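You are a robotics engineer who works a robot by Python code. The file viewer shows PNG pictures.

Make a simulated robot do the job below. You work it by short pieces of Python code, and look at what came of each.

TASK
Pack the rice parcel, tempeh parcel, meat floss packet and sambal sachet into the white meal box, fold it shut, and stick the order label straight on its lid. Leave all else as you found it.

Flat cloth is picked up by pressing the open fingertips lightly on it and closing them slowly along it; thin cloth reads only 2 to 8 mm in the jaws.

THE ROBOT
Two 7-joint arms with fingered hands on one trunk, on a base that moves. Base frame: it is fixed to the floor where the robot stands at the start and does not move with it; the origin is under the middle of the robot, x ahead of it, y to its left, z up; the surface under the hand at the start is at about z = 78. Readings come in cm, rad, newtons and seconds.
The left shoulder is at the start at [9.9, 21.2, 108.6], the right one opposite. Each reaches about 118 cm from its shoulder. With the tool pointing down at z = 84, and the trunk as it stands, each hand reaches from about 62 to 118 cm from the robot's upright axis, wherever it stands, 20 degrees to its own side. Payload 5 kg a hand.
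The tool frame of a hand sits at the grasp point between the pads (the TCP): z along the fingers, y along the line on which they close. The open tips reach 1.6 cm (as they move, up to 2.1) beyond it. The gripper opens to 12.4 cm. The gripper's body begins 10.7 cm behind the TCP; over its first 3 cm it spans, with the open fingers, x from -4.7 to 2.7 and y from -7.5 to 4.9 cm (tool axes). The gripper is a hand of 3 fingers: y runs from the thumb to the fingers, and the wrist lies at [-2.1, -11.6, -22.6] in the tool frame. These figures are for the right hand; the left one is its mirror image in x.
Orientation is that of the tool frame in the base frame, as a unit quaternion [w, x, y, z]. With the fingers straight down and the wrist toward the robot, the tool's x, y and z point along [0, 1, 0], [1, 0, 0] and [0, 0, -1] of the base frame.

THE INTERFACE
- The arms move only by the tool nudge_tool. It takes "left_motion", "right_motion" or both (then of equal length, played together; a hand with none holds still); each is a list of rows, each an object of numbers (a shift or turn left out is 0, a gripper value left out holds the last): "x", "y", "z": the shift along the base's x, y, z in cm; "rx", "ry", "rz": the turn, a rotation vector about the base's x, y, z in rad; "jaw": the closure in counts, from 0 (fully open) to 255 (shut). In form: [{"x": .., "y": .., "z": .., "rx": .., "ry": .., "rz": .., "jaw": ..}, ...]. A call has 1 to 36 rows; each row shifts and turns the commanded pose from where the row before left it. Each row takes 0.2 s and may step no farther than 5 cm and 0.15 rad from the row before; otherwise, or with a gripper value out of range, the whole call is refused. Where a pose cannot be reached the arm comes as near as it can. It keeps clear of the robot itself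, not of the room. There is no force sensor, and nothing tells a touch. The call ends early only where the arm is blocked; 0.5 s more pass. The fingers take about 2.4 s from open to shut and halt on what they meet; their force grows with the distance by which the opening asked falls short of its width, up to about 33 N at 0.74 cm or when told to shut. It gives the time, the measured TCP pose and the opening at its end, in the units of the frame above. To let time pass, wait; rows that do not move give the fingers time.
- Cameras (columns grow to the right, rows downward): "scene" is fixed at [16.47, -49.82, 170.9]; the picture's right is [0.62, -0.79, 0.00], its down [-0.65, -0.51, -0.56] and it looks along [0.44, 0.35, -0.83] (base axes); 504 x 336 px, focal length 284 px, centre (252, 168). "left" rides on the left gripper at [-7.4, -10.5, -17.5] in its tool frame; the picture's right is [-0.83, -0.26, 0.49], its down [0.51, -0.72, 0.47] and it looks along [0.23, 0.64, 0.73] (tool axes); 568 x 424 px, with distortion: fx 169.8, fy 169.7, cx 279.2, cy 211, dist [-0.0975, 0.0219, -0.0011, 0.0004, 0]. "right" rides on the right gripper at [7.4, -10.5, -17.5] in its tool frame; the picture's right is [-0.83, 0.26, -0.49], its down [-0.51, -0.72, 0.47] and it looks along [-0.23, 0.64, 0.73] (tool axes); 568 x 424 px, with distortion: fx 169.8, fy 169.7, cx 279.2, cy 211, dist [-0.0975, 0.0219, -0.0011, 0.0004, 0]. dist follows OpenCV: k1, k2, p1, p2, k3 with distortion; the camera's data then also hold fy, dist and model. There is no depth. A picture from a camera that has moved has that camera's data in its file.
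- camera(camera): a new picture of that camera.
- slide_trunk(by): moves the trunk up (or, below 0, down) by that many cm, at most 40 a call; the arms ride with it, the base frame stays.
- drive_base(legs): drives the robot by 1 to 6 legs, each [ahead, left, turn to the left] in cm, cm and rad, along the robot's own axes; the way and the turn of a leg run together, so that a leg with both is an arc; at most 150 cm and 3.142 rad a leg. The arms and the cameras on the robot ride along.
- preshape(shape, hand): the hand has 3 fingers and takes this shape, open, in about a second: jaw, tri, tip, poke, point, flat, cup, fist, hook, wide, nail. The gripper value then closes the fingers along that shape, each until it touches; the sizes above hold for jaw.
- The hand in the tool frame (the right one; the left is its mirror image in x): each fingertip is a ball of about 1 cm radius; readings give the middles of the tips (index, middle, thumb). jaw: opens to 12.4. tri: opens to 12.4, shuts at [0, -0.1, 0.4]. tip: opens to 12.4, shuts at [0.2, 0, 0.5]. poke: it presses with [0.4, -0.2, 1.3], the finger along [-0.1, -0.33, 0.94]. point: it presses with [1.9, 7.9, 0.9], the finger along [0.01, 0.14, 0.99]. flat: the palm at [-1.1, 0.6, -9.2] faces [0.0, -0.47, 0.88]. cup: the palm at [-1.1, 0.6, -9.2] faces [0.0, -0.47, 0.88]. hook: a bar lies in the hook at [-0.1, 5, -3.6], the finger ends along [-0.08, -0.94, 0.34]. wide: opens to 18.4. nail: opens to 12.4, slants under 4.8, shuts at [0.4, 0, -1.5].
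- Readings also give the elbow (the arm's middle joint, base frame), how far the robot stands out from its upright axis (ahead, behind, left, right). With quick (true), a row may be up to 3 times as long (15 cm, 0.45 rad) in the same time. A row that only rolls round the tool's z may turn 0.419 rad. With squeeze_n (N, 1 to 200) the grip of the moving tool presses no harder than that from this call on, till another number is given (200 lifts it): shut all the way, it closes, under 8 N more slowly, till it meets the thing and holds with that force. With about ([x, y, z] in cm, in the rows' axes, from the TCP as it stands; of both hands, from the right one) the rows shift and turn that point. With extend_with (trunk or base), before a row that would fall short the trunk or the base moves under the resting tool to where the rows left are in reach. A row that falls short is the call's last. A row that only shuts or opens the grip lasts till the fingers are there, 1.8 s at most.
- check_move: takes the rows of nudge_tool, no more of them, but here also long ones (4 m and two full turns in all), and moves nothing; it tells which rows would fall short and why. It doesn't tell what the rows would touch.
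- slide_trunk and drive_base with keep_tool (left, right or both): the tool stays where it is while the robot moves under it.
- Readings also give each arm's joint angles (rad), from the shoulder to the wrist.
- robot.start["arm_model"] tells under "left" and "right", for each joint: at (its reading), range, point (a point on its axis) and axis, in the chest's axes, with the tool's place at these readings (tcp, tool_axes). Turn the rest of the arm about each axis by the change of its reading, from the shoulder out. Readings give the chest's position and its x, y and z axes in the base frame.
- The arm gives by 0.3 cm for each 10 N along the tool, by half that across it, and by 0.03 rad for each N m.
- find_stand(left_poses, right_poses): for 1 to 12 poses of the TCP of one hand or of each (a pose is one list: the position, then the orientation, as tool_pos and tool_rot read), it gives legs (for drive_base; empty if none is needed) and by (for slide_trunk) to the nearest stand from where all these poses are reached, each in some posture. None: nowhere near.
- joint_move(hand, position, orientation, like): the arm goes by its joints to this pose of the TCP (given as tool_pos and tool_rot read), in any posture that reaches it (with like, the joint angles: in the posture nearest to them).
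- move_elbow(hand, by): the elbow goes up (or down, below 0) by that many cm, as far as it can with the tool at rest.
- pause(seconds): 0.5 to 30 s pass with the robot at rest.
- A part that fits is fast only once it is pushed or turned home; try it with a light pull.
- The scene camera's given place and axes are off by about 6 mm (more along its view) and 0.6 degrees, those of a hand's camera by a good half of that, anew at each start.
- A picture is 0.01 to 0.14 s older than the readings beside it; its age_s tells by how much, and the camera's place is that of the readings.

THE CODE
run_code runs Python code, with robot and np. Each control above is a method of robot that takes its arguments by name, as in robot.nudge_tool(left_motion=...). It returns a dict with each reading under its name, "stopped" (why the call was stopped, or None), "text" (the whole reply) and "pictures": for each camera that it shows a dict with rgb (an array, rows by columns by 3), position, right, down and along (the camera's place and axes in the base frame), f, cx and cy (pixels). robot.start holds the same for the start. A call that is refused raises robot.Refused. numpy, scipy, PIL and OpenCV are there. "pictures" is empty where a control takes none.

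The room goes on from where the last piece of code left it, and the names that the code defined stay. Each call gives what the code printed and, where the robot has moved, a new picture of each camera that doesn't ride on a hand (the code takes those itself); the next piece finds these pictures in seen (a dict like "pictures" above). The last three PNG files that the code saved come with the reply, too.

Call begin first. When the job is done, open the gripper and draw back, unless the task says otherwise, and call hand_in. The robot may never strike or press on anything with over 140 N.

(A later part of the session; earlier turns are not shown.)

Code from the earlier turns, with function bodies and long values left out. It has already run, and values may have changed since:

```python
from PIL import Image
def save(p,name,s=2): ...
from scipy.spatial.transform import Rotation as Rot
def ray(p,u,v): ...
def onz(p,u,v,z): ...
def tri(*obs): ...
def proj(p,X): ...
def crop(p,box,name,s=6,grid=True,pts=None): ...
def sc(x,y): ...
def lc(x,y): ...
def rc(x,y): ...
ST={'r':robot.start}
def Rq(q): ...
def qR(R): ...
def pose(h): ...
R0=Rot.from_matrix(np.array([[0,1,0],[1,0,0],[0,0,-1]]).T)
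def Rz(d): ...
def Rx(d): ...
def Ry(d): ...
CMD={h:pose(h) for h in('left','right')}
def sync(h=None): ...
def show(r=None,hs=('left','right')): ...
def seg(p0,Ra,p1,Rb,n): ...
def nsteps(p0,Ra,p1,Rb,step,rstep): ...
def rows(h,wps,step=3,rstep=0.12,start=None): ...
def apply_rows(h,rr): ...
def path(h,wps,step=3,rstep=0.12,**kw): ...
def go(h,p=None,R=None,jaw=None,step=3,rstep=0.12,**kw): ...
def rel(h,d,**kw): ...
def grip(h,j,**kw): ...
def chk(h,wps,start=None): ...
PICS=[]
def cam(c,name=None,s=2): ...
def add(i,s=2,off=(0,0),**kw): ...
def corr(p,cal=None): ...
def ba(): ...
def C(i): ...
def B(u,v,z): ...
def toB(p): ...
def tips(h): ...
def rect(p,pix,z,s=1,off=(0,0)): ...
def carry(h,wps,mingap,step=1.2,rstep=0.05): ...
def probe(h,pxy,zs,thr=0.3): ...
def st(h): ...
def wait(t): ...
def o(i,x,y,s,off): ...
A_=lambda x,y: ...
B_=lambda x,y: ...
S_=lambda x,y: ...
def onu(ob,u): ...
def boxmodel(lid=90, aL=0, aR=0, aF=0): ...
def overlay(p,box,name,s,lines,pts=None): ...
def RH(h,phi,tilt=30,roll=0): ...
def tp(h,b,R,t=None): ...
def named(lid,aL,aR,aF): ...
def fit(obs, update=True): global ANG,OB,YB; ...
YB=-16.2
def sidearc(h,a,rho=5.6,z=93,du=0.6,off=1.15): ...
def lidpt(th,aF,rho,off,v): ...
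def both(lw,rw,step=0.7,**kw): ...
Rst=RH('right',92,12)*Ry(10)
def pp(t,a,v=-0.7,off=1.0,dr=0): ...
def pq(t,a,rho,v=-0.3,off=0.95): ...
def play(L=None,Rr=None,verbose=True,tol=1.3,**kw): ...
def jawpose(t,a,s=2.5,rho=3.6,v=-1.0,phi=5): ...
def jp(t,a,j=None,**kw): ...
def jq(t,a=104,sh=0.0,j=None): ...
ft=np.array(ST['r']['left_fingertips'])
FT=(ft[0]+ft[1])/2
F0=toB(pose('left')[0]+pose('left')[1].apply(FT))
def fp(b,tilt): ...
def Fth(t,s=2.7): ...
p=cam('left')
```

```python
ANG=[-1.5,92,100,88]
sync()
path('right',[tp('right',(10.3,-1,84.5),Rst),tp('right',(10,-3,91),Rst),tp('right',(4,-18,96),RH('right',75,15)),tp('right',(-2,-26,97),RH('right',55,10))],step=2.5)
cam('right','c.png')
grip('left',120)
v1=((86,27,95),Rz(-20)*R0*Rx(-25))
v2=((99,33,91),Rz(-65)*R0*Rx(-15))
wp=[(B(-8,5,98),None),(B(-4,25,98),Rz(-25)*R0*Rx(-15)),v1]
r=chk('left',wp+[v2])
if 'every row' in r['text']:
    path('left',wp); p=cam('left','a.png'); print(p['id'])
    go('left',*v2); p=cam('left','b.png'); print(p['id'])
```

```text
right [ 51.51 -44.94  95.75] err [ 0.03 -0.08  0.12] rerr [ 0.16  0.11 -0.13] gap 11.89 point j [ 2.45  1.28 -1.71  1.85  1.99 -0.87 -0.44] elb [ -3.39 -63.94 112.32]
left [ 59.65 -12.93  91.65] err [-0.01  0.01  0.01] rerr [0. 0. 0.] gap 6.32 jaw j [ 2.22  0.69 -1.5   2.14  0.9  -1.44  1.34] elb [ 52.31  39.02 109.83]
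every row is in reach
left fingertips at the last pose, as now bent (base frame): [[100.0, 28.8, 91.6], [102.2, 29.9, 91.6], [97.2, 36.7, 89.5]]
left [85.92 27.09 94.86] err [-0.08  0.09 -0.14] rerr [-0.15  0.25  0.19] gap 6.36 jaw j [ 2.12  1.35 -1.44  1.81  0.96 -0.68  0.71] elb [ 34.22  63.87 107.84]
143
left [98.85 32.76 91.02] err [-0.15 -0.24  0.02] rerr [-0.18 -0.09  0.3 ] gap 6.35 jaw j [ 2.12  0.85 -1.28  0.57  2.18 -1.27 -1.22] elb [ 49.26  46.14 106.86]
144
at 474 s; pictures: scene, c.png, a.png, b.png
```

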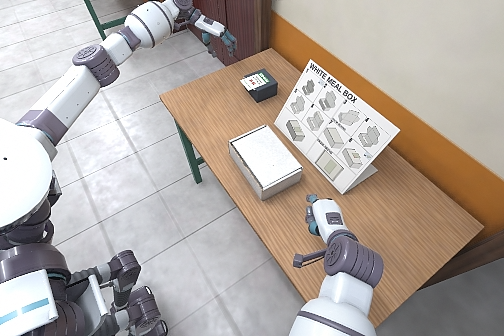

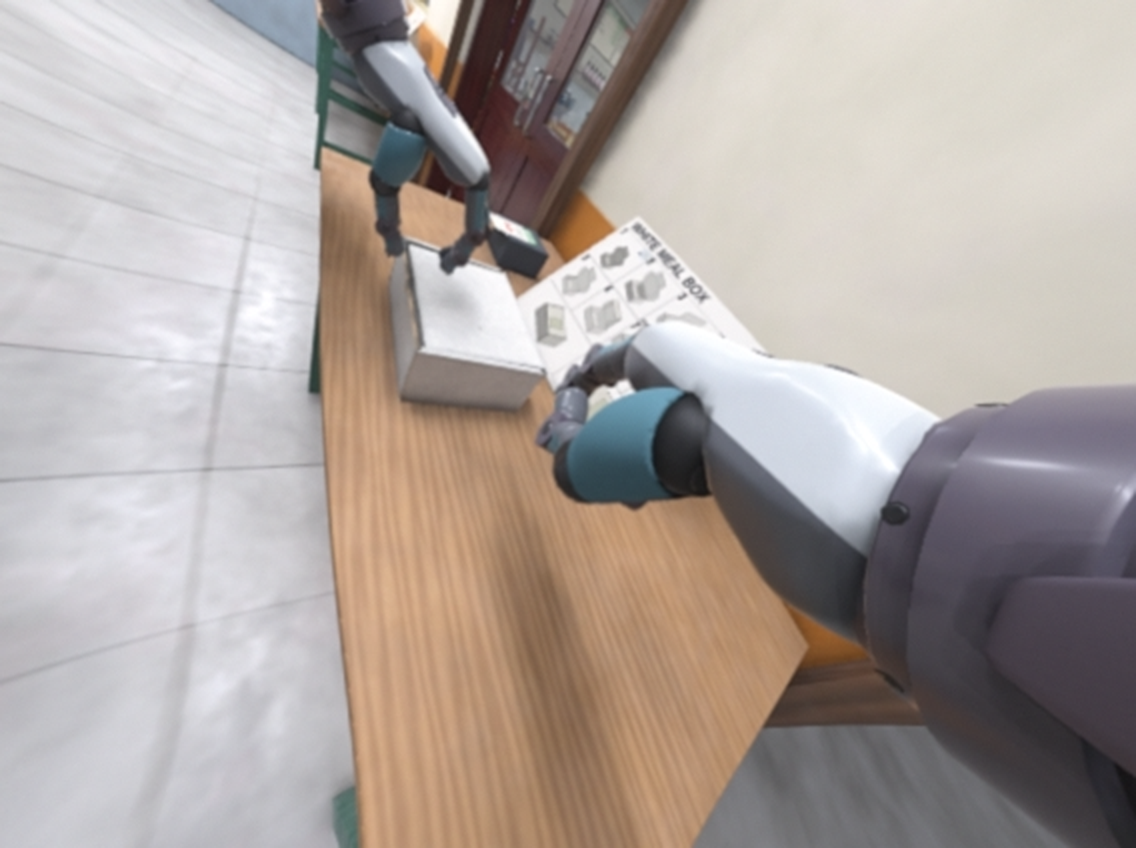

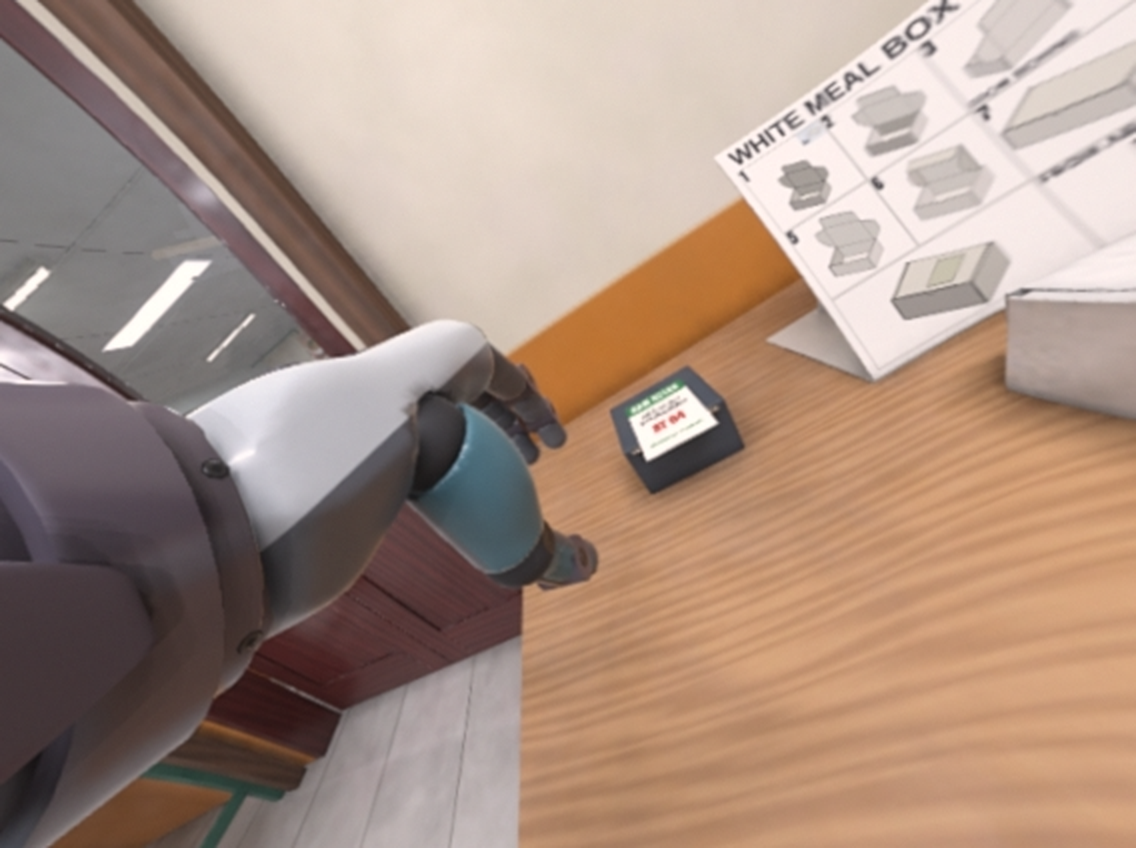

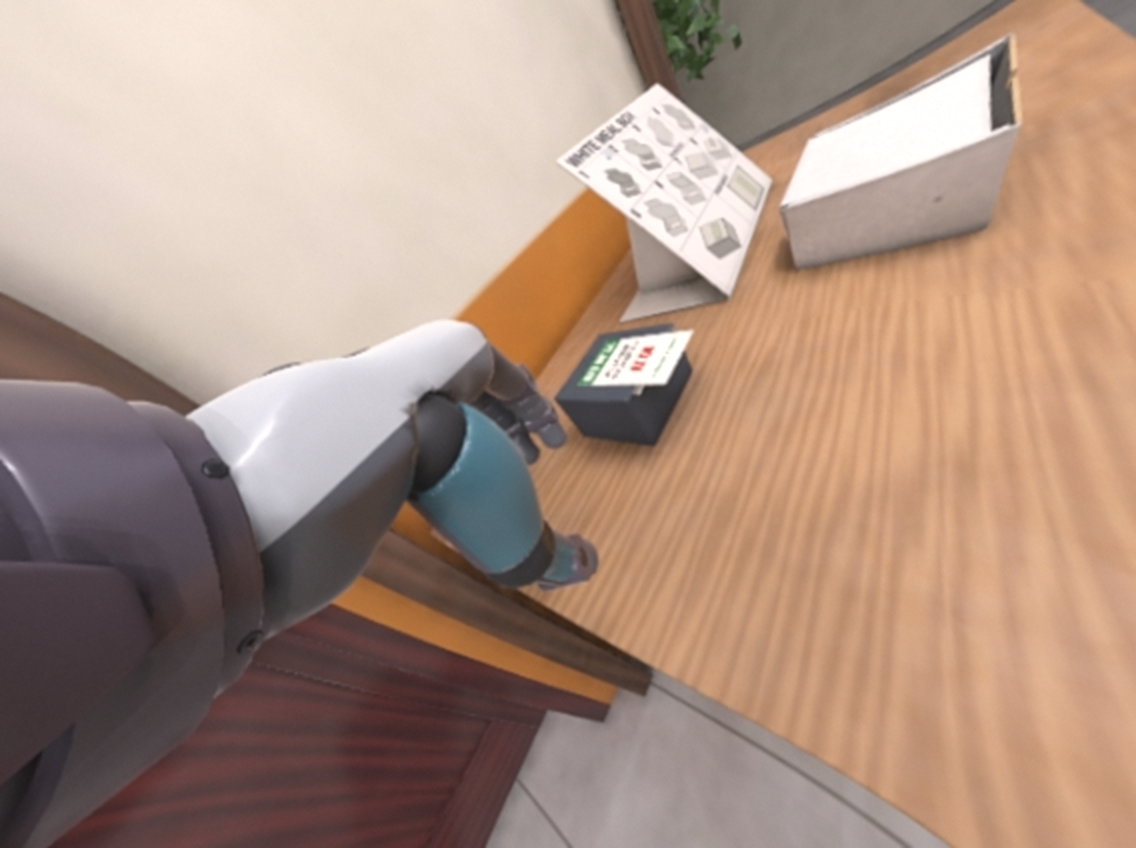

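```python
s_=cam('scene'); sid=s_['id']
def sheet(items,name):
    ims=[]
    for i,box,s in items:
        crop(PICS[i],box,'tmp.jpg',s); ims.append(Image.open('tmp.jpg').copy())
    W=max(im.width for im in ims); H=max(im.height for im in ims)
    out=Image.new('RGB',(W*2,H*((len(ims)+1)//2)))
    for k,im in enumerate(ims): out.paste(im,((k%2)*W,(k//2)*H))
    out.save(name)
rid=[p['id'] for p in PICS if p['cam']=='right' and 88<=p['id']<=93]; print(rid)
sheet([(11,(330,130,430,220),7),(143,(290,170,390,260),7),(144,(265,145,365,235),7),(rid[0],(148,18,248,108),7)],'a.png')
crop(s_,(230,60,290,110),'b.png',14)
```

```text
[88, 92]
at 474 s; pictures: a.png, b.png
```

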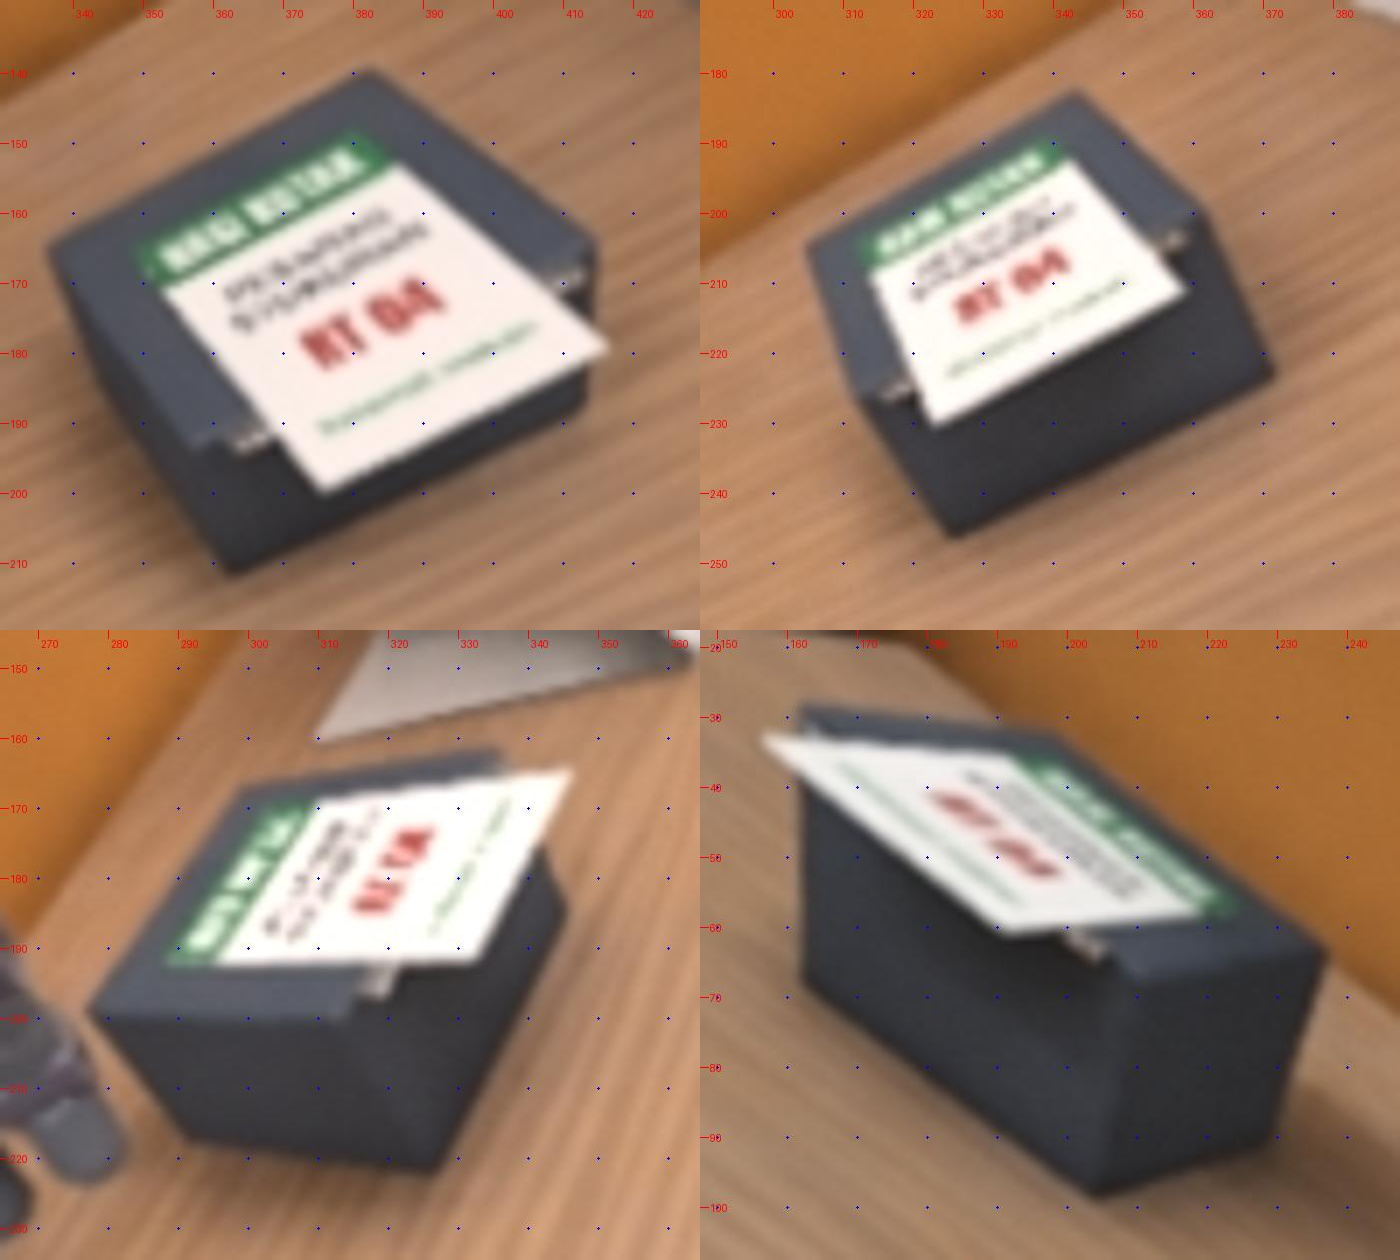

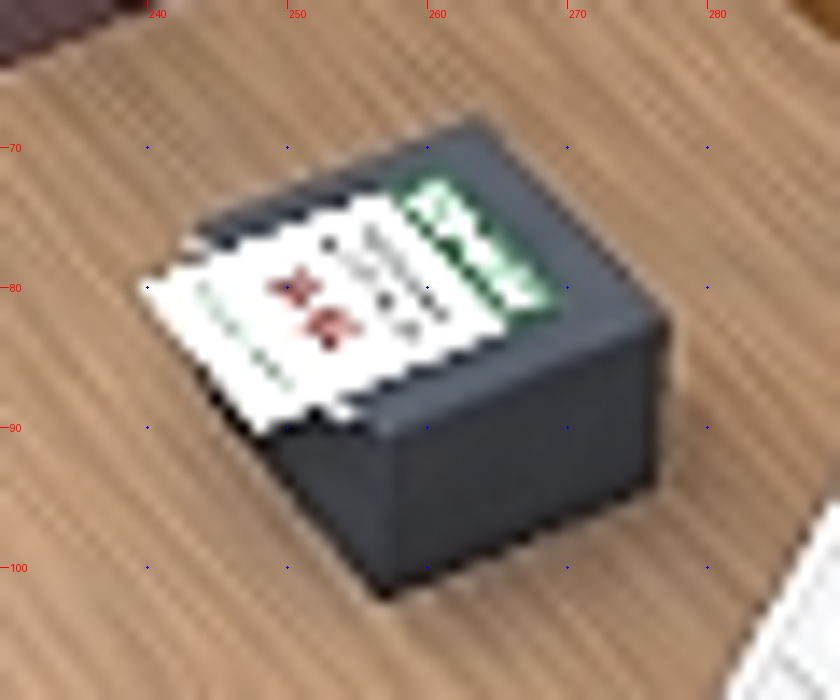

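```python
a=lambda x,y:o(11,x,y,7,(330,130)); b=lambda x,y:o(143,x-700,y,7,(290,170)); c=lambda x,y:o(144,x,y-630,7,(265,145)); d=lambda x,y:o(88,x-700,y-630,7,(148,18)); e=lambda x,y:o(sid,x,y,14,(230,60))
pts=dict(FL=[a(326,494),b(932,428),c(477,963),d(760,735),e(135,282)],FR=[a(611,347),b(1188,291),c(574,770),d(1005,936),e(258,438)],
 BL=[a(133,250),b(858,240),c(163,967),d(1030,753),e(432,165)],BR=[a(357,130),b(1047,135),c(280,803),d(1237,913),e(565,300)],
 gL=[a(163,286),b(870,271),c(213,965),d(1005,757),e(385,190)],gR=[a(398,162),b(1069,158),c(316,799),d(1205,916),e(512,327)],
 peelL=[a(243,453),b(885,405),c(384,997),d(812,728)],peelR=[a(586,277),b(1189,238),d(1097,960),e(343,422)],
 kFL=[a(195,445),b(855,398),c(340,1020),d(800,705)],kFR=[a(598,243),b(1205,205),c(502,748),d(1135,980),e(385,432)],
 kFLb=[a(231,578),b(955,540),c(436,1175),d(802,983)],kFRb=[a(587,405),b(1277,376),c(568,912),d(1100,1198),e(385,603)],
 kBL=[a(45,248),b(803,247),c(87,1010),d(1050,733),e(478,115)],kBR=[a(370,66),b(1075,90),c(245,790),d(1328,950),e(670,320)])
Lb={k:tri(*v) for k,v in pts.items()}
for k,(x,er) in Lb.items(): print(k,x,er)
Lb={k:v[0] for k,v in Lb.items()}
e1=(Lb['BL']-Lb['FL']+Lb['BR']-Lb['FR'])/2; e2=(Lb['FL']-Lb['FR']+Lb['BL']-Lb['BR'])/2
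print(np.linalg.norm(e1),np.degrees(np.arctan2(e1[1],e1[0])),np.linalg.norm(e2),np.degrees(np.arctan2(e2[1],e2[0]))-90)
OL=(Lb['FL']+Lb['FR'])/2
for k,v in Lb.items(): print(k,Rz(17.5).apply(v-OL))
```

```text
FL [94.21 18.79 85.57] [0.18, 0.11, 0.14, 0.17, 0.14]
FR [91.47 11.53 85.42] [0.05, 0.18, 0.06, 0.07, 0.2]
BL [104.62  14.83  85.78] [0.16, 0.43, 0.22, 0.45, 0.02]
BR [101.87   7.54  85.7 ] [0.09, 0.25, 0.19, 0.25, 0.17]
gL [102.86  15.37  85.61] [0.09, 0.21, 0.14, 0.09, 0.03]
gR [100.11   8.2   85.6 ] [0.13, 0.17, 0.11, 0.16, 0.05]
peelL [97.   18.74 85.23] [0.17, 0.16, 0.12, 0.25]
peelR [93.36  9.71 85.35] [0.1, 0.08, 0.08, 0.11]
kFL [98.15 19.29 85.29] [0.11, 0.12, 0.1, 0.03]
kFR [93.82  8.54 85.3 ] [0.1, 0.25, 0.06, 0.22, 0.15]
kFLb [98.21 19.29 78.21] [0.12, 0.19, 0.04, 0.05]
kFRb [94.    8.43 78.23] [0.17, 0.13, 0.08, 0.1, 0.07]
kBL [107.98  15.53  85.38] [0.12, 0.19, 0.05, 0.11, 0.09]
kBR [103.84   4.68  85.3 ] [0.11, 0.18, 0.08, 0.09, 0.09]
11.145934480331197 -20.88897708047196 7.776790339252052 -20.660566668937562
FL [0.22 3.87 0.07]
FR [-0.22 -3.87 -0.07]
BL [11.34  3.23  0.29]
BR [10.91 -4.55  0.2 ]
gL [9.5  3.21 0.12]
gR [ 9.03 -4.45  0.11]
peelL [ 2.89  4.66 -0.26]
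peelR [ 2.14 -5.04 -0.14]
kFL [ 3.83  5.53 -0.2 ]
kFR [ 2.93 -6.01 -0.19]
kFLb [ 3.88  5.56 -7.28]
kFRb [ 3.14 -6.06 -7.26]
kBL [14.33  4.91 -0.11]
kBR [13.64 -6.69 -0.19]
at 474 s; pictures: none, as the robot has not moved
```

```python
R2=Rot.from_matrix(np.array([[0,-1,0],[0,0,-1],[1,0,0]]).T)
YL=-20.8
def RU(yaw,p): return Rz(yaw)*Ry(p)*R2
def Lp_(a,b,z): return np.r_[OL[:2],0]+Rz(YL).apply([a,b,z])
go('left',(80,30,103),Rz(-20)*R0*Rx(-45))
p0,Ra=CMD['left']; tgt=Lp_(-10,0,100)
for sgn in(-1,1):
    wp=[(p0+(tgt-p0)*k/4,Rz(YL)*Ry(45-20*k/4)*R2*Rz(180+sgn*45*k)) for k in(1,2,3,4)]
    print(sgn); chk('left',wp+[(Lp_(-6,0,85.5),RU(YL,6)),(Lp_(1,0,85.5),RU(YL,6)),(Lp_(-12,0,95),RU(YL,10)),(B(-4.3,0,98),RU(YB,20)),(B(-4.3,0,90),RU(YB,30))])
print(ST['r']['text'][:600])
```

```text
left [ 80.07  30.02 102.99] err [ 0.07  0.02 -0.01] rerr [-0.07  0.13  0.22] gap 6.36 jaw j [ 1.99  1.57 -1.31  2.06  0.41 -0.48  1.2 ] elb [ 24.37  69.19 108.94]
-1
left hand would fall short: row 8, 9 (row 8: joint 2, 6 at its end (1 is at the shoulder); short by 22.6 cm and 0.105 rad; another posture of the arm reaches the last pose; with extend_with the robot looks for a place from which the rows are in reach)
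left fingertips at the last pose, as now bent (base frame): [[62.3, -12.4, 86.1], [61.5, -14.7, 86.1], [66.0, -14.6, 93.6]]
1
every row is in reach
left fingertips at the last pose, as now bent (base frame): [[62.3, -12.4, 86.1], [61.5, -14.7, 86.1], [66.0, -14.6, 93.6]]
clock: 476.5
left_tool_pos: [80.07, 30.02, 102.99]
left_tool_rot: [0.313, 0.756, 0.532, 0.219]
left_finger_gap: 6.36
left_shape: jaw
left_fingertips: [[-0.84, 4.25, 0.53], [1.56, 4.15, 0.42], [-0.01, -4.41, 0.44]]
left_joint angles: [1.988, 1.573, -1.309, 2.056, 0.415, -0.48, 1.201]
left_elbow: [24.37, 69.19, 108.94]
right_tool_pos: [51.47, -44.8, 95.71]
right_tool_rot: [0.039, 0.464, 0.882, 0.078]
right_finger_gap: 11.89
right_shape: point
right_fingertips: [[1.86, 7.83, -0.05], [-1.42, -0.93, -6.91], [2.31, 3.67, -3.24]]
right_joint angles: [2.466, 1.278, -1.731, 1.855, 1.991, -0.873, -0.44]
at 477 s; pictures: scene
```

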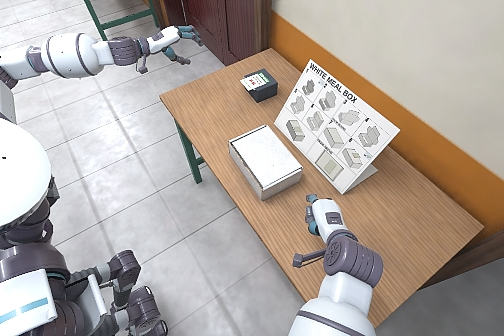

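```python
sgn=1
wp=[(p0+(tgt-p0)*k/4,Rz(YL)*Ry(45-20*k/4)*R2*Rz(180+sgn*45*k)) for k in(1,2,3,4)]
path('left',wp,step=2,rstep=0.1)
grip('left',200)
go('left',Lp_(-7,0,90),RU(YL,8),step=2)
cam('left','a.png'); print(ST['r']['left_fingertips'])
```

```text
left [ 83.53  18.93 100.09] err [0.04 0.22 0.09] rerr [-0.35  0.08 -0.01] gap 6.36 jaw j [ 2.33  1.13 -1.48  1.81  1.39 -1.35 -2.5 ] elb [ 41.59  57.1  111.98]
left [ 83.53  18.85 100.06] err [0.04 0.14 0.06] rerr [-0.35  0.01 -0.18] gap 2.39 jaw j [ 2.33  1.13 -1.48  1.81  1.39 -1.35 -2.5 ] elb [ 41.59  57.1  111.98]
left [86.28 17.61 89.99] err [-0.01 -0.04 -0.01] rerr [-0.14 -0.11  0.08] gap 2.59 jaw j [ 2.09  1.18 -1.52  1.9   0.95 -0.95 -2.29] elb [ 40.25  59.06 106.16]
[[-0.81, 2.33, 0.49], [1.62, 2.31, 0.52], [-0.02, -2.36, 0.36]]
at 487 s; pictures: scene, a.png
```

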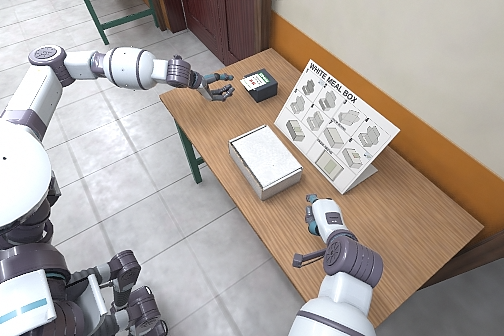

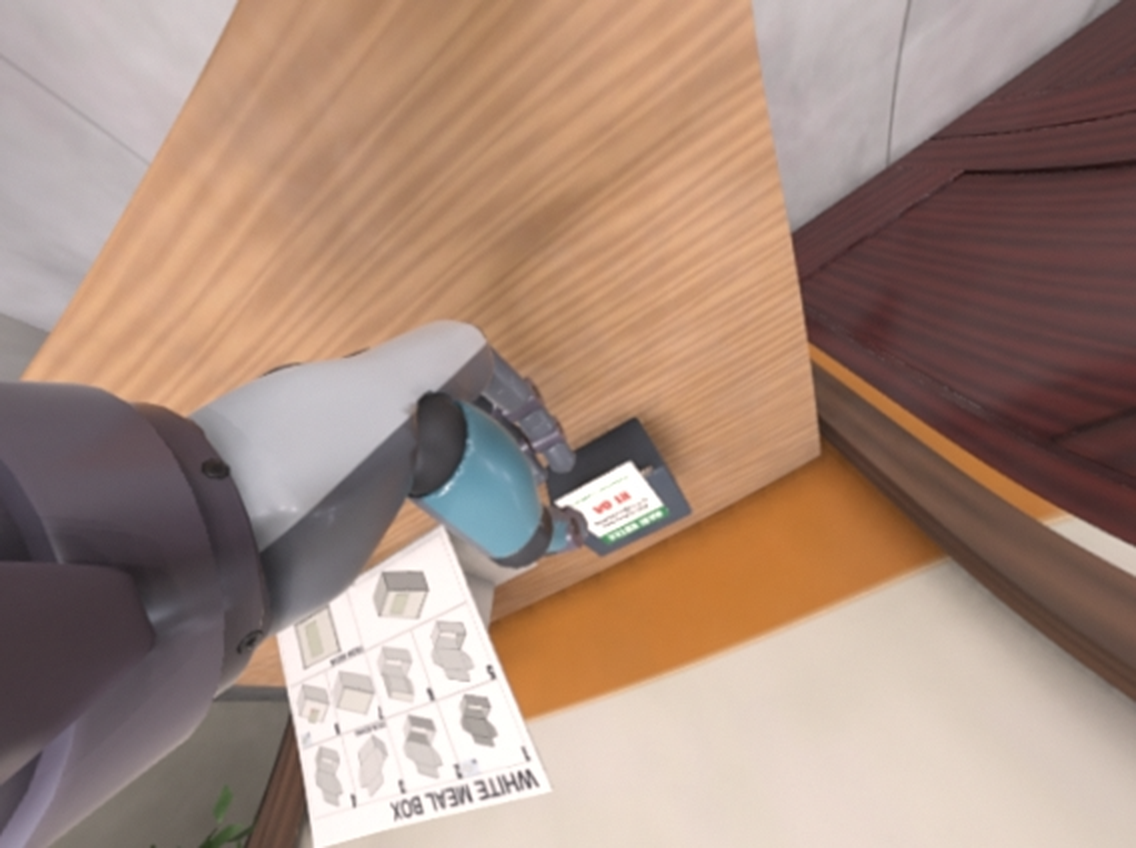

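```python
Rlab=RU(YL,6)
go('left',Lp_(-3.5,0,85.55),Rlab,step=1.2)
lab=[np.array([Lb[k] for k in('FL','BL','BR','FR','FL')])]
p=cam('left'); overlay(corr(p),(220,180,370,310),'a.png',6,lab)
go('left',Lp_(0.75,0,85.5),Rlab,step=0.7)
print([Rz(-YL).apply(t-OL) for t in tips('left')])
p=cam('left'); overlay(corr(p),(220,180,370,310),'b.png',6,lab)
s_=cam('scene'); crop(s_,(205,55,285,115),'c.png',11)
```

```text
left [89.51 16.44 85.71] err [-0.05  0.04  0.16] rerr [ 0.02  0.11 -0.13] gap 2.59 jaw j [ 2.02  1.11 -1.54  1.8   0.86 -0.85 -2.25] elb [ 42.1   56.5  104.64]
left [93.6  14.9  85.56] err [0.06 0.01 0.06] rerr [ 0.02  0.11 -0.13] gap 2.59 jaw j [ 2.03  1.04 -1.53  1.67  0.9  -0.83 -2.32] elb [ 44.23  53.43 104.17]
[array([ 1.05,  0.84, -2.3 ]), array([ 1.07, -1.59, -2.28]), array([1.42, 0.05, 2.38])]
at 490 s; pictures: scene, a.png, b.png, c.png
```

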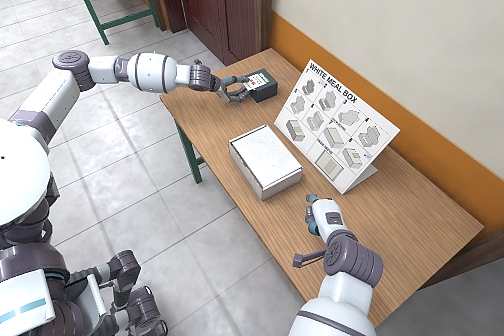

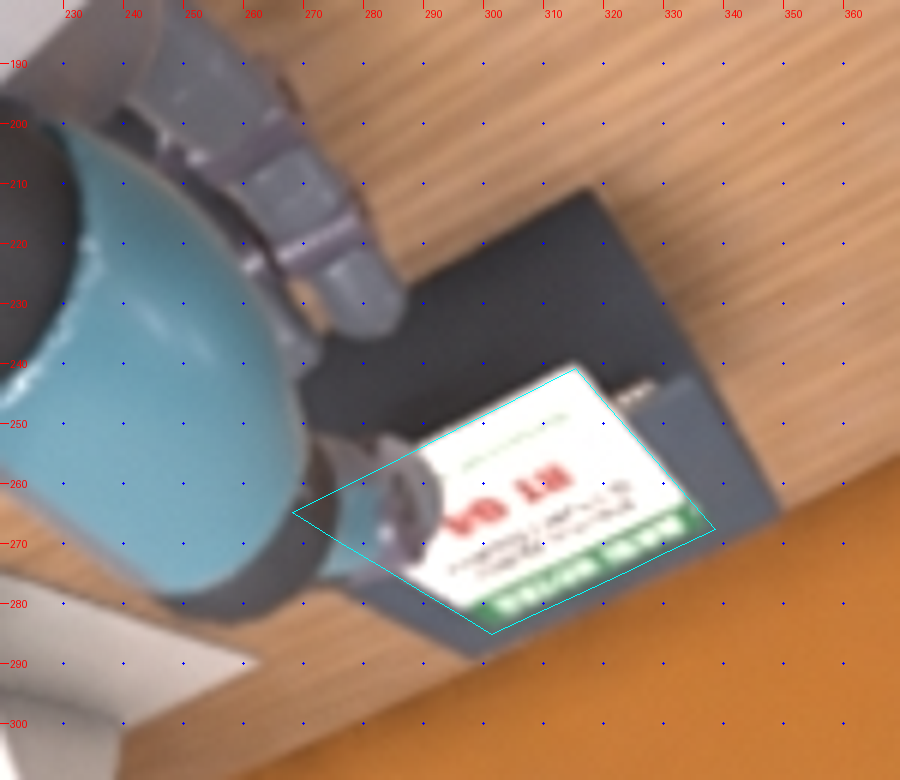

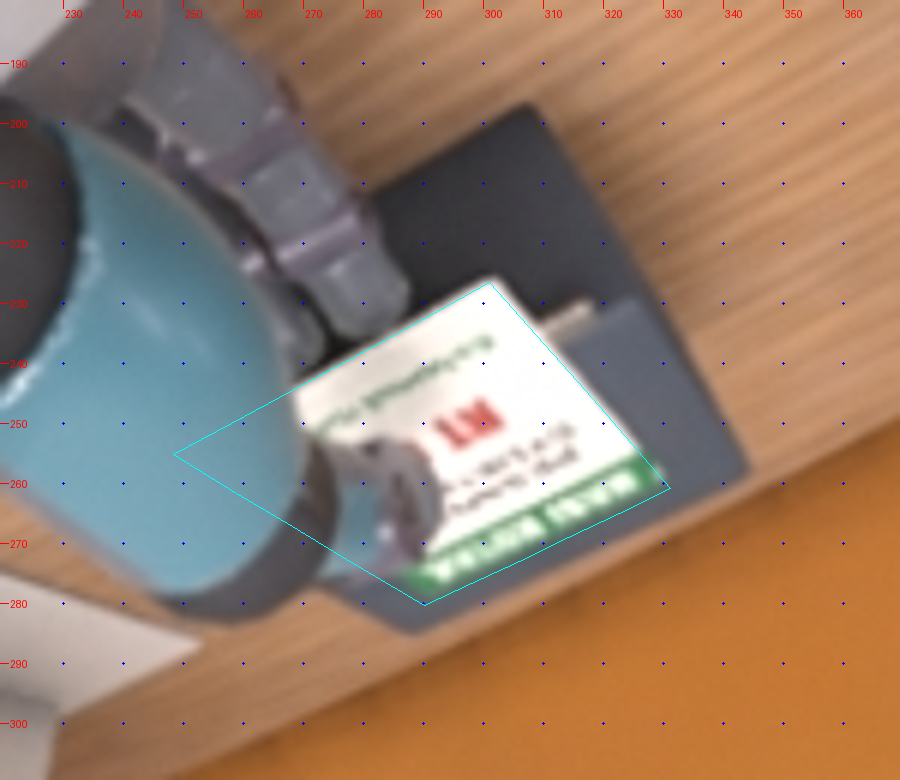

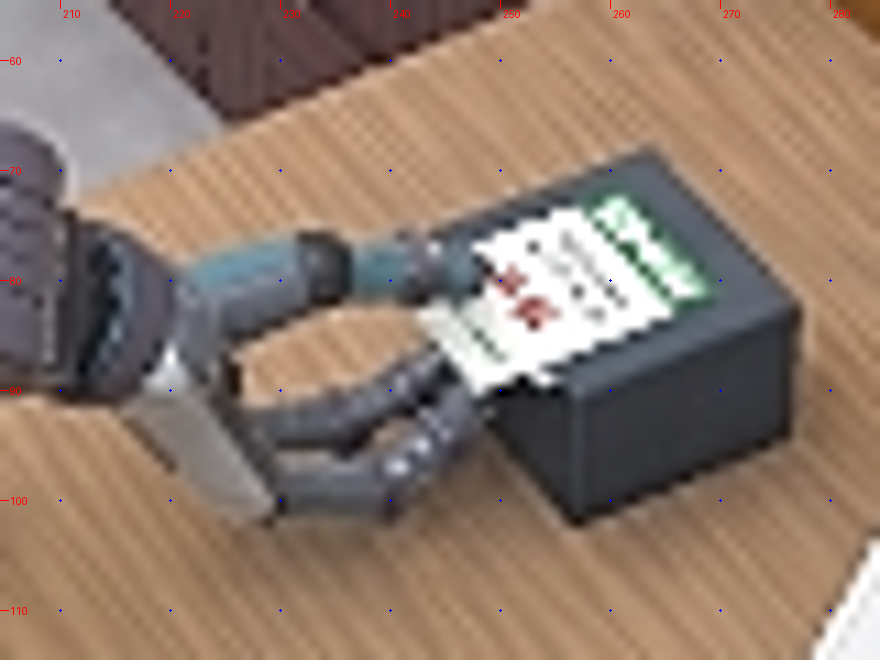

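```python
show()
p=cam('left','l0.png'); print(p['id'])
p=cam('scene','s0.png'); print(p['id'])
p=cam('right','r0.png'); print(p['id'])
print(Lb)
```

```text
left [93.6  14.9  85.56] err [0.06 0.01 0.06] rerr [ 0.02  0.11 -0.13] gap 2.59 jaw j [ 2.03  1.04 -1.53  1.67  0.9  -0.83 -2.32] elb [ 44.23  53.43 104.17]
right [ 51.37 -44.92  95.65] err [-0.11 -0.06  0.02] rerr [ 0.17  0.12 -0.24] gap 11.89 point j [ 2.48  1.28 -1.75  1.85  2.   -0.86 -0.45] elb [ -3.22 -63.64 112.77]
150
151
152
{'FL': array([94.21, 18.79, 85.57]), 'FR': array([91.47, 11.53, 85.42]), 'BL': array([104.62,  14.83,  85.78]), 'BR': array([101.87,   7.54,  85.7 ]), 'gL': array([102.86,  15.37,  85.61]), 'gR': array([100.11,   8.2 ,  85.6 ]), 'peelL': array([97.  , 18.74, 85.23]), 'peelR': array([93.36,  9.71, 85.35]), 'kFL': array([98.15, 19.29, 85.29]), 'kFR': array([93.82,  8.54, 85.3 ]), 'kFLb': array([98.21, 19.29, 78.21]), 'kFRb': array([94.  ,  8.43, 78.23]), 'kBL': array([107.98,  15.53,  85.38]), 'kBR': array([103.84,   4.68,  85.3 ])}
at 490 s; pictures: l0.png, s0.png, r0.png
```

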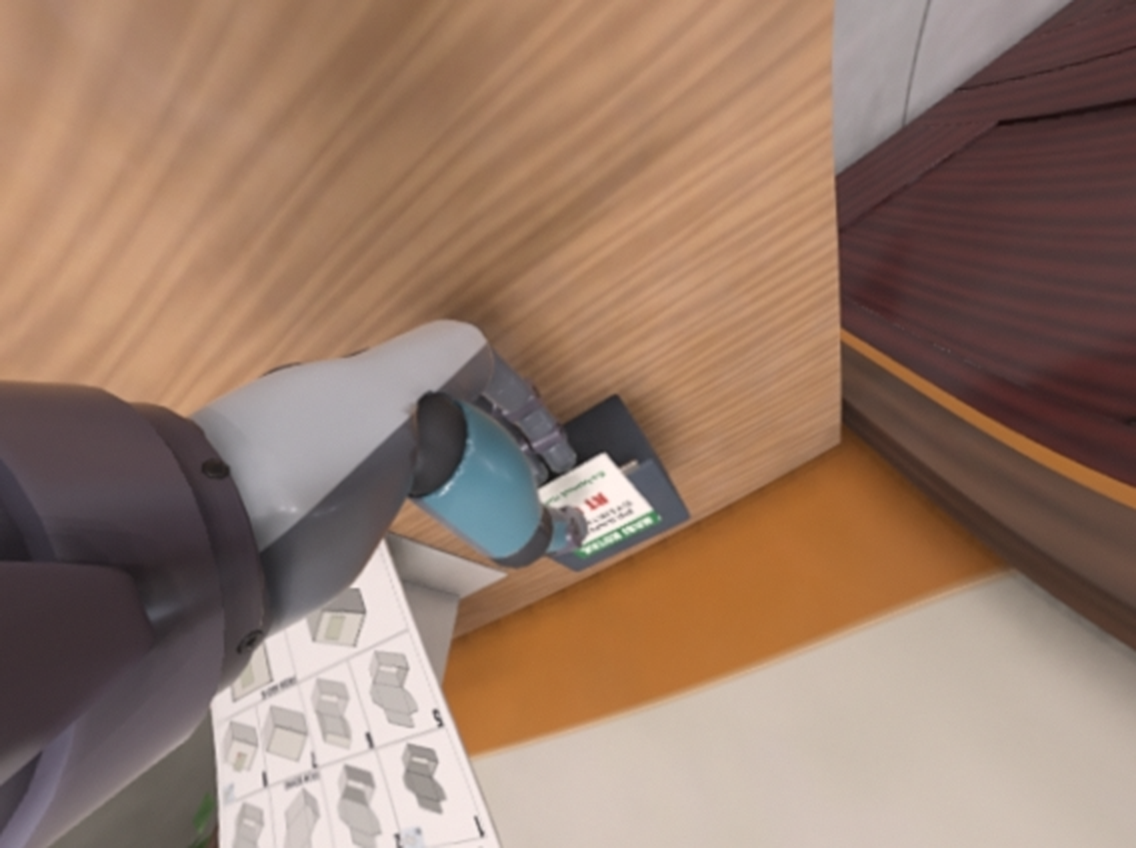

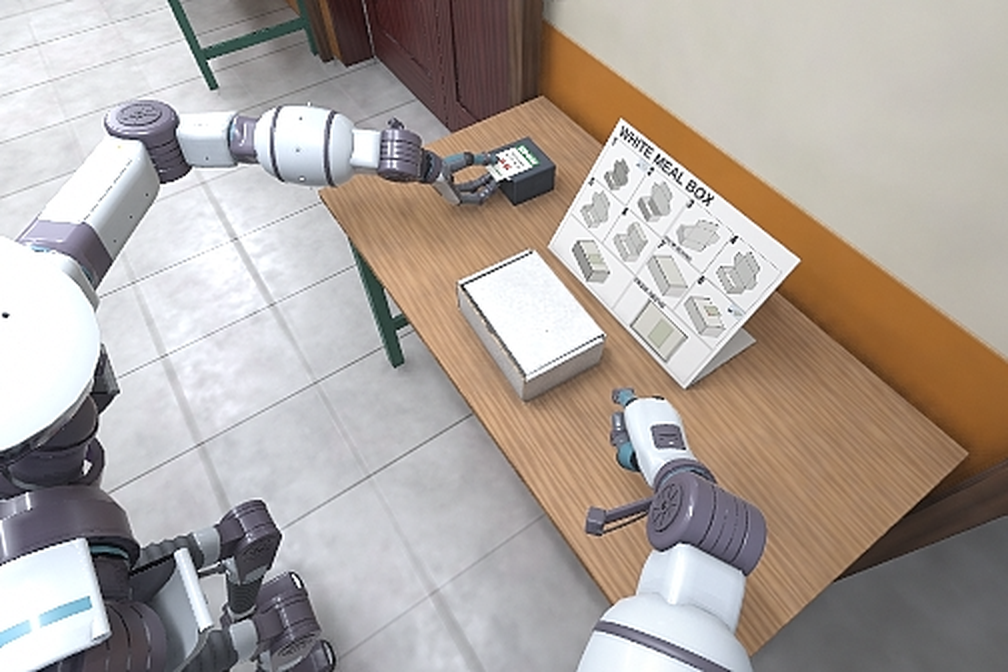

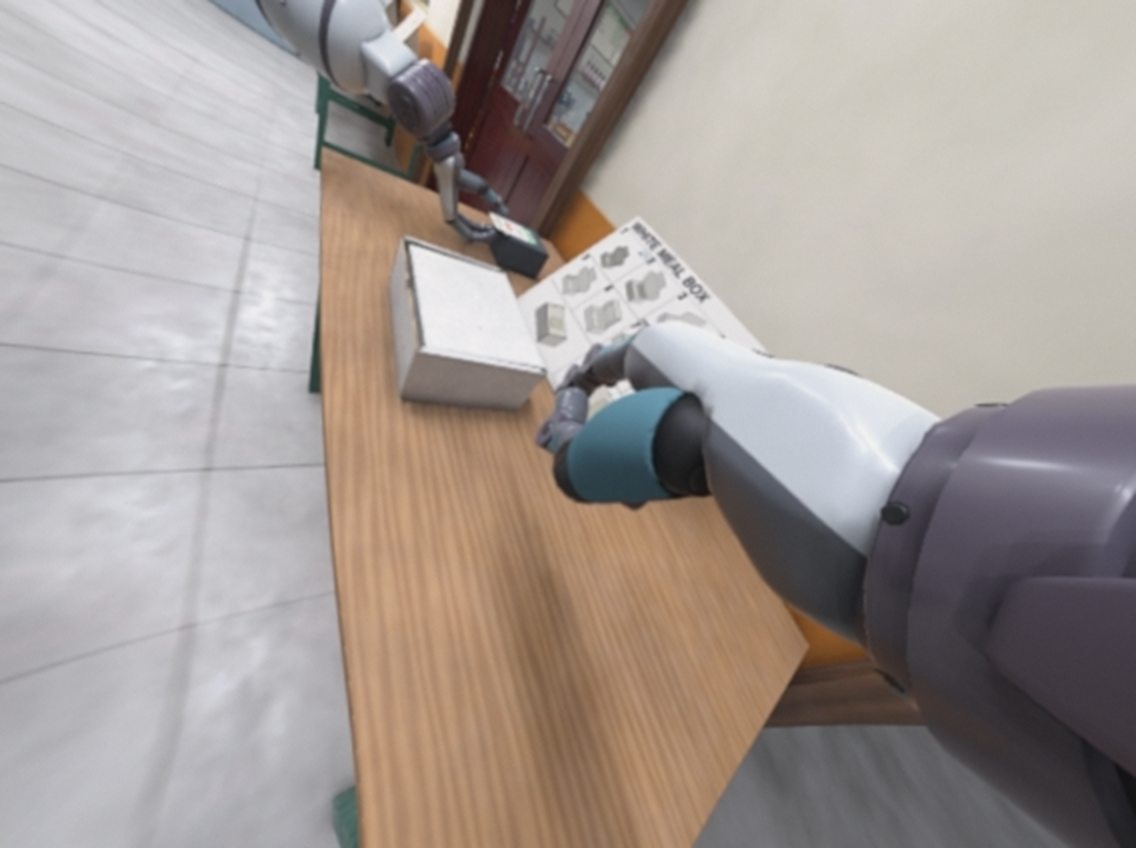

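```python
grip('left',225,squeeze_n=12)
grip('left',255,squeeze_n=12)
wait(0.6)
show()
T=tips('left'); print([Rz(-YL).apply(t-np.r_[OL[:2],0]) for t in T])
p=cam('left'); print(p['id']); crop(p,(230,170,370,300),'l1.png',7)
p=cam('scene'); print(p['id']); crop(p,(205,55,295,115),'s1.png',10)
```

```text
left [93.55 14.91 85.6 ] err [0.01 0.02 0.1 ] rerr [ 0.02  0.11 -0.13] gap 1.59 jaw j [ 2.03  1.04 -1.53  1.67  0.9  -0.83 -2.32] elb [ 44.23  53.43 104.17]
left [93.55 14.92 85.61] err [0.01 0.03 0.11] rerr [ 0.06  0.05 -0.2 ] gap 0.02 jaw j [ 2.03  1.04 -1.53  1.67  0.9  -0.83 -2.32] elb [ 44.23  53.43 104.17]
left [93.55 14.91 85.61] err [0.01 0.02 0.11] rerr [ 0.09  0.16 -0.09] gap 0.02 jaw j [ 2.03  1.04 -1.53  1.67  0.9  -0.83 -2.32] elb [ 44.23  53.43 104.17]
right [ 51.31 -44.93  95.76] err [-0.17 -0.07  0.13] rerr [ 0.28  0.06 -0.28] gap 11.89 point j [ 2.48  1.28 -1.75  1.85  2.   -0.86 -0.45] elb [ -3.12 -63.75 113.12]
[array([ 1.07,  1.04, 84.76]), array([ 1.08, -1.44, 84.77]), array([ 1.16,  0.06, 86.34])]
153
154
at 493 s; pictures: scene, l1.png, s1.png
```

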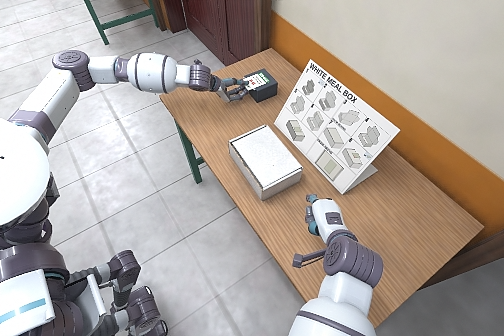

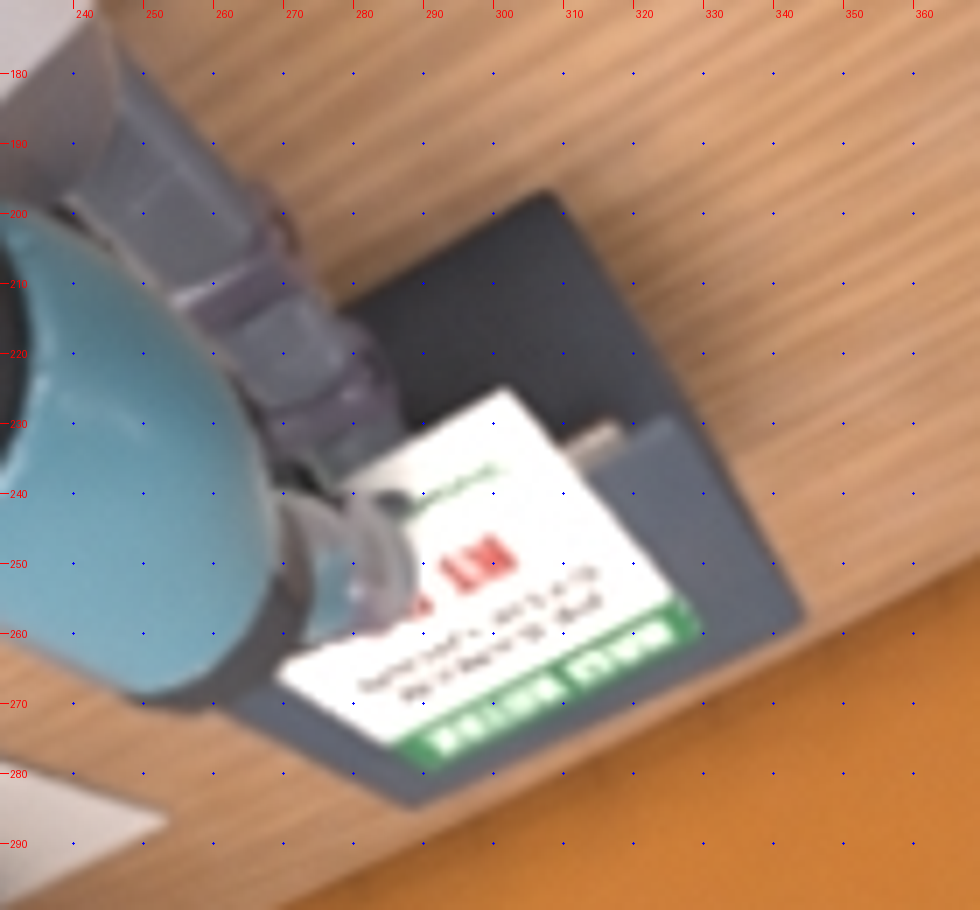

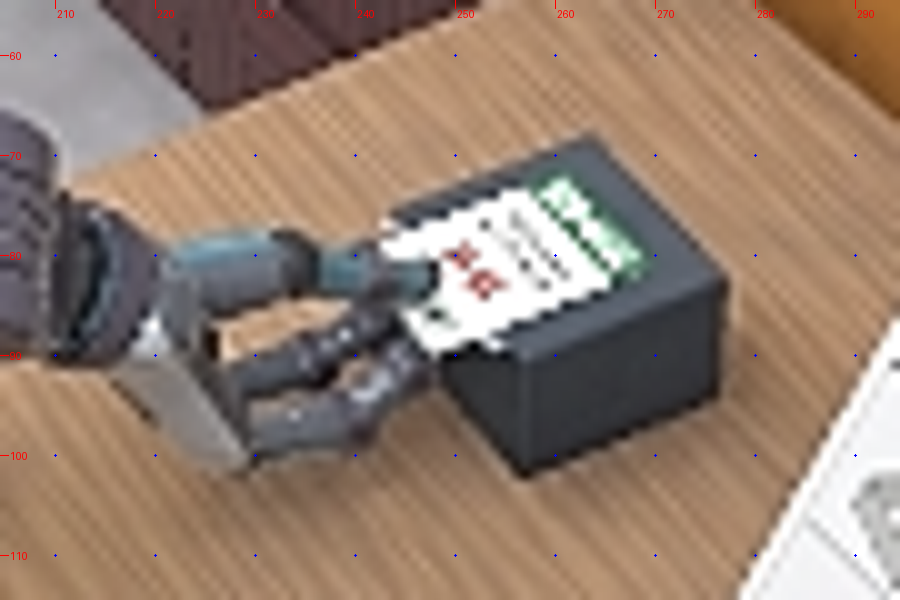

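```python
go('left',Lp_(-1.25,0,85.9),Rlab,step=0.5)
p=cam('left'); print(p['id']); crop(p,(230,170,370,300),'l1.png',7)
p=cam('scene'); print(p['id']); crop(p,(205,55,295,115),'s1.png',10)
T=tips('left'); print([Rz(-YL).apply(t-np.r_[OL[:2],0]) for t in T])
```

```text
left [91.9  15.6  85.91] err [ 0.23 -0.    0.01] rerr [ 0.09  0.16 -0.09] gap 0.02 jaw j [ 2.02  1.07 -1.52  1.73  0.89 -0.84 -2.29] elb [ 43.21  55.27 104.3 ]
155
156
[array([-0.68,  0.87, 85.08]), array([-0.7 , -1.38, 85.07]), array([-0.63,  0.12, 86.64])]
at 495 s; pictures: scene, l1.png, s1.png
```

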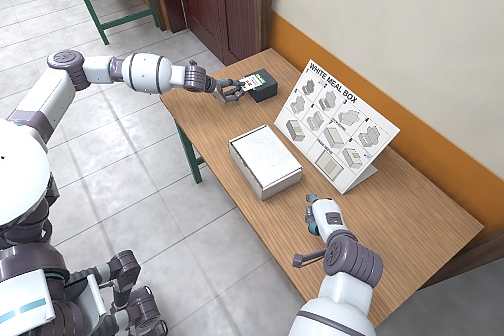

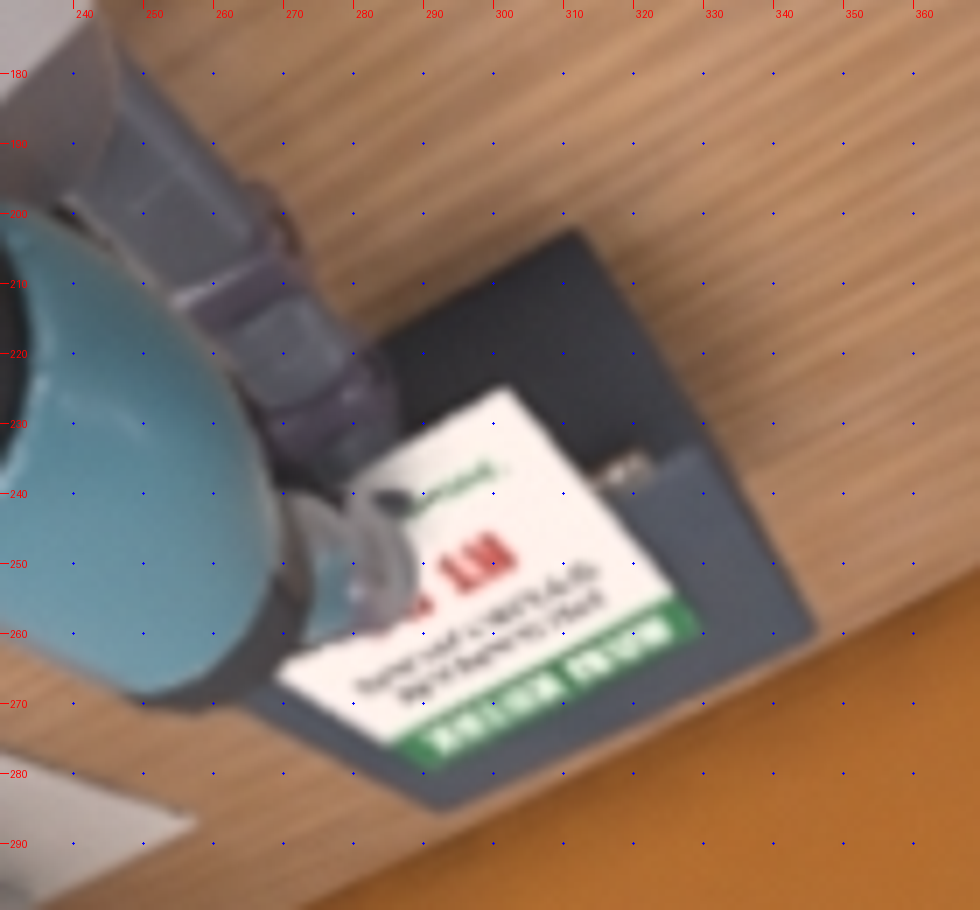

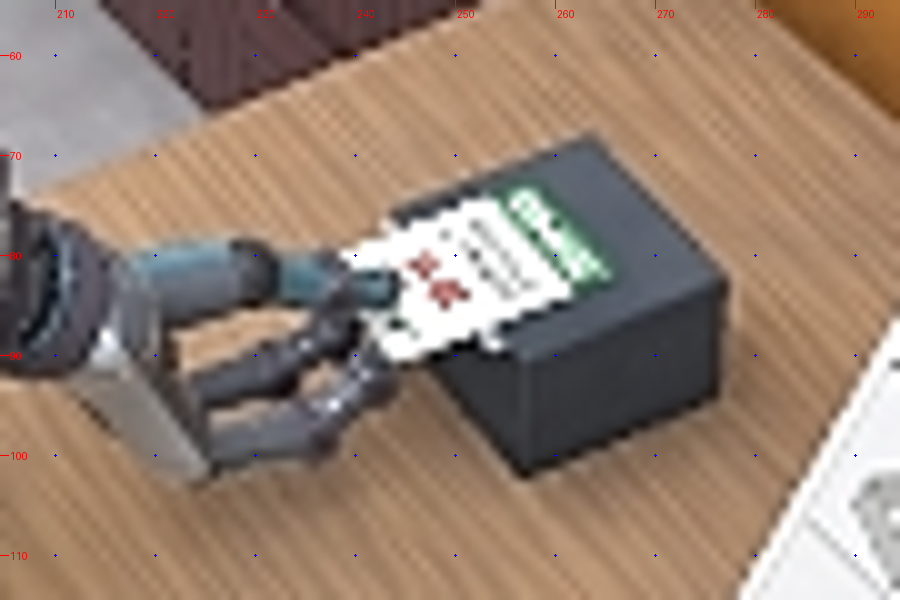

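```python
path('left',[(Lp_(-6,0,86.5),Rlab),(Lp_(-11,0,87.5),Rlab)],step=1)
p=cam('left'); print(p['id']); crop(p,(230,170,370,300),'l1.png',7)
p=cam('scene'); print(p['id']); crop(p,(185,55,295,125),'s1.png',9)
T=tips('left'); print([Rz(-YL).apply(t-np.r_[OL[:2],0]) for t in T])
```

```text
left [82.67 19.13 87.53] err [0.12 0.06 0.03] rerr [ 0.09  0.16 -0.09] gap 0.02 jaw j [ 2.04  1.25 -1.53  2.    0.84 -0.91 -2.2 ] elb [ 37.51  61.27 105.88]
157
158
[array([-10.56,   0.89,  86.7 ]), array([-10.58,  -1.36,  86.69]), array([-10.55,   0.18,  88.28])]
at 497 s; pictures: scene, l1.png, s1.png
```

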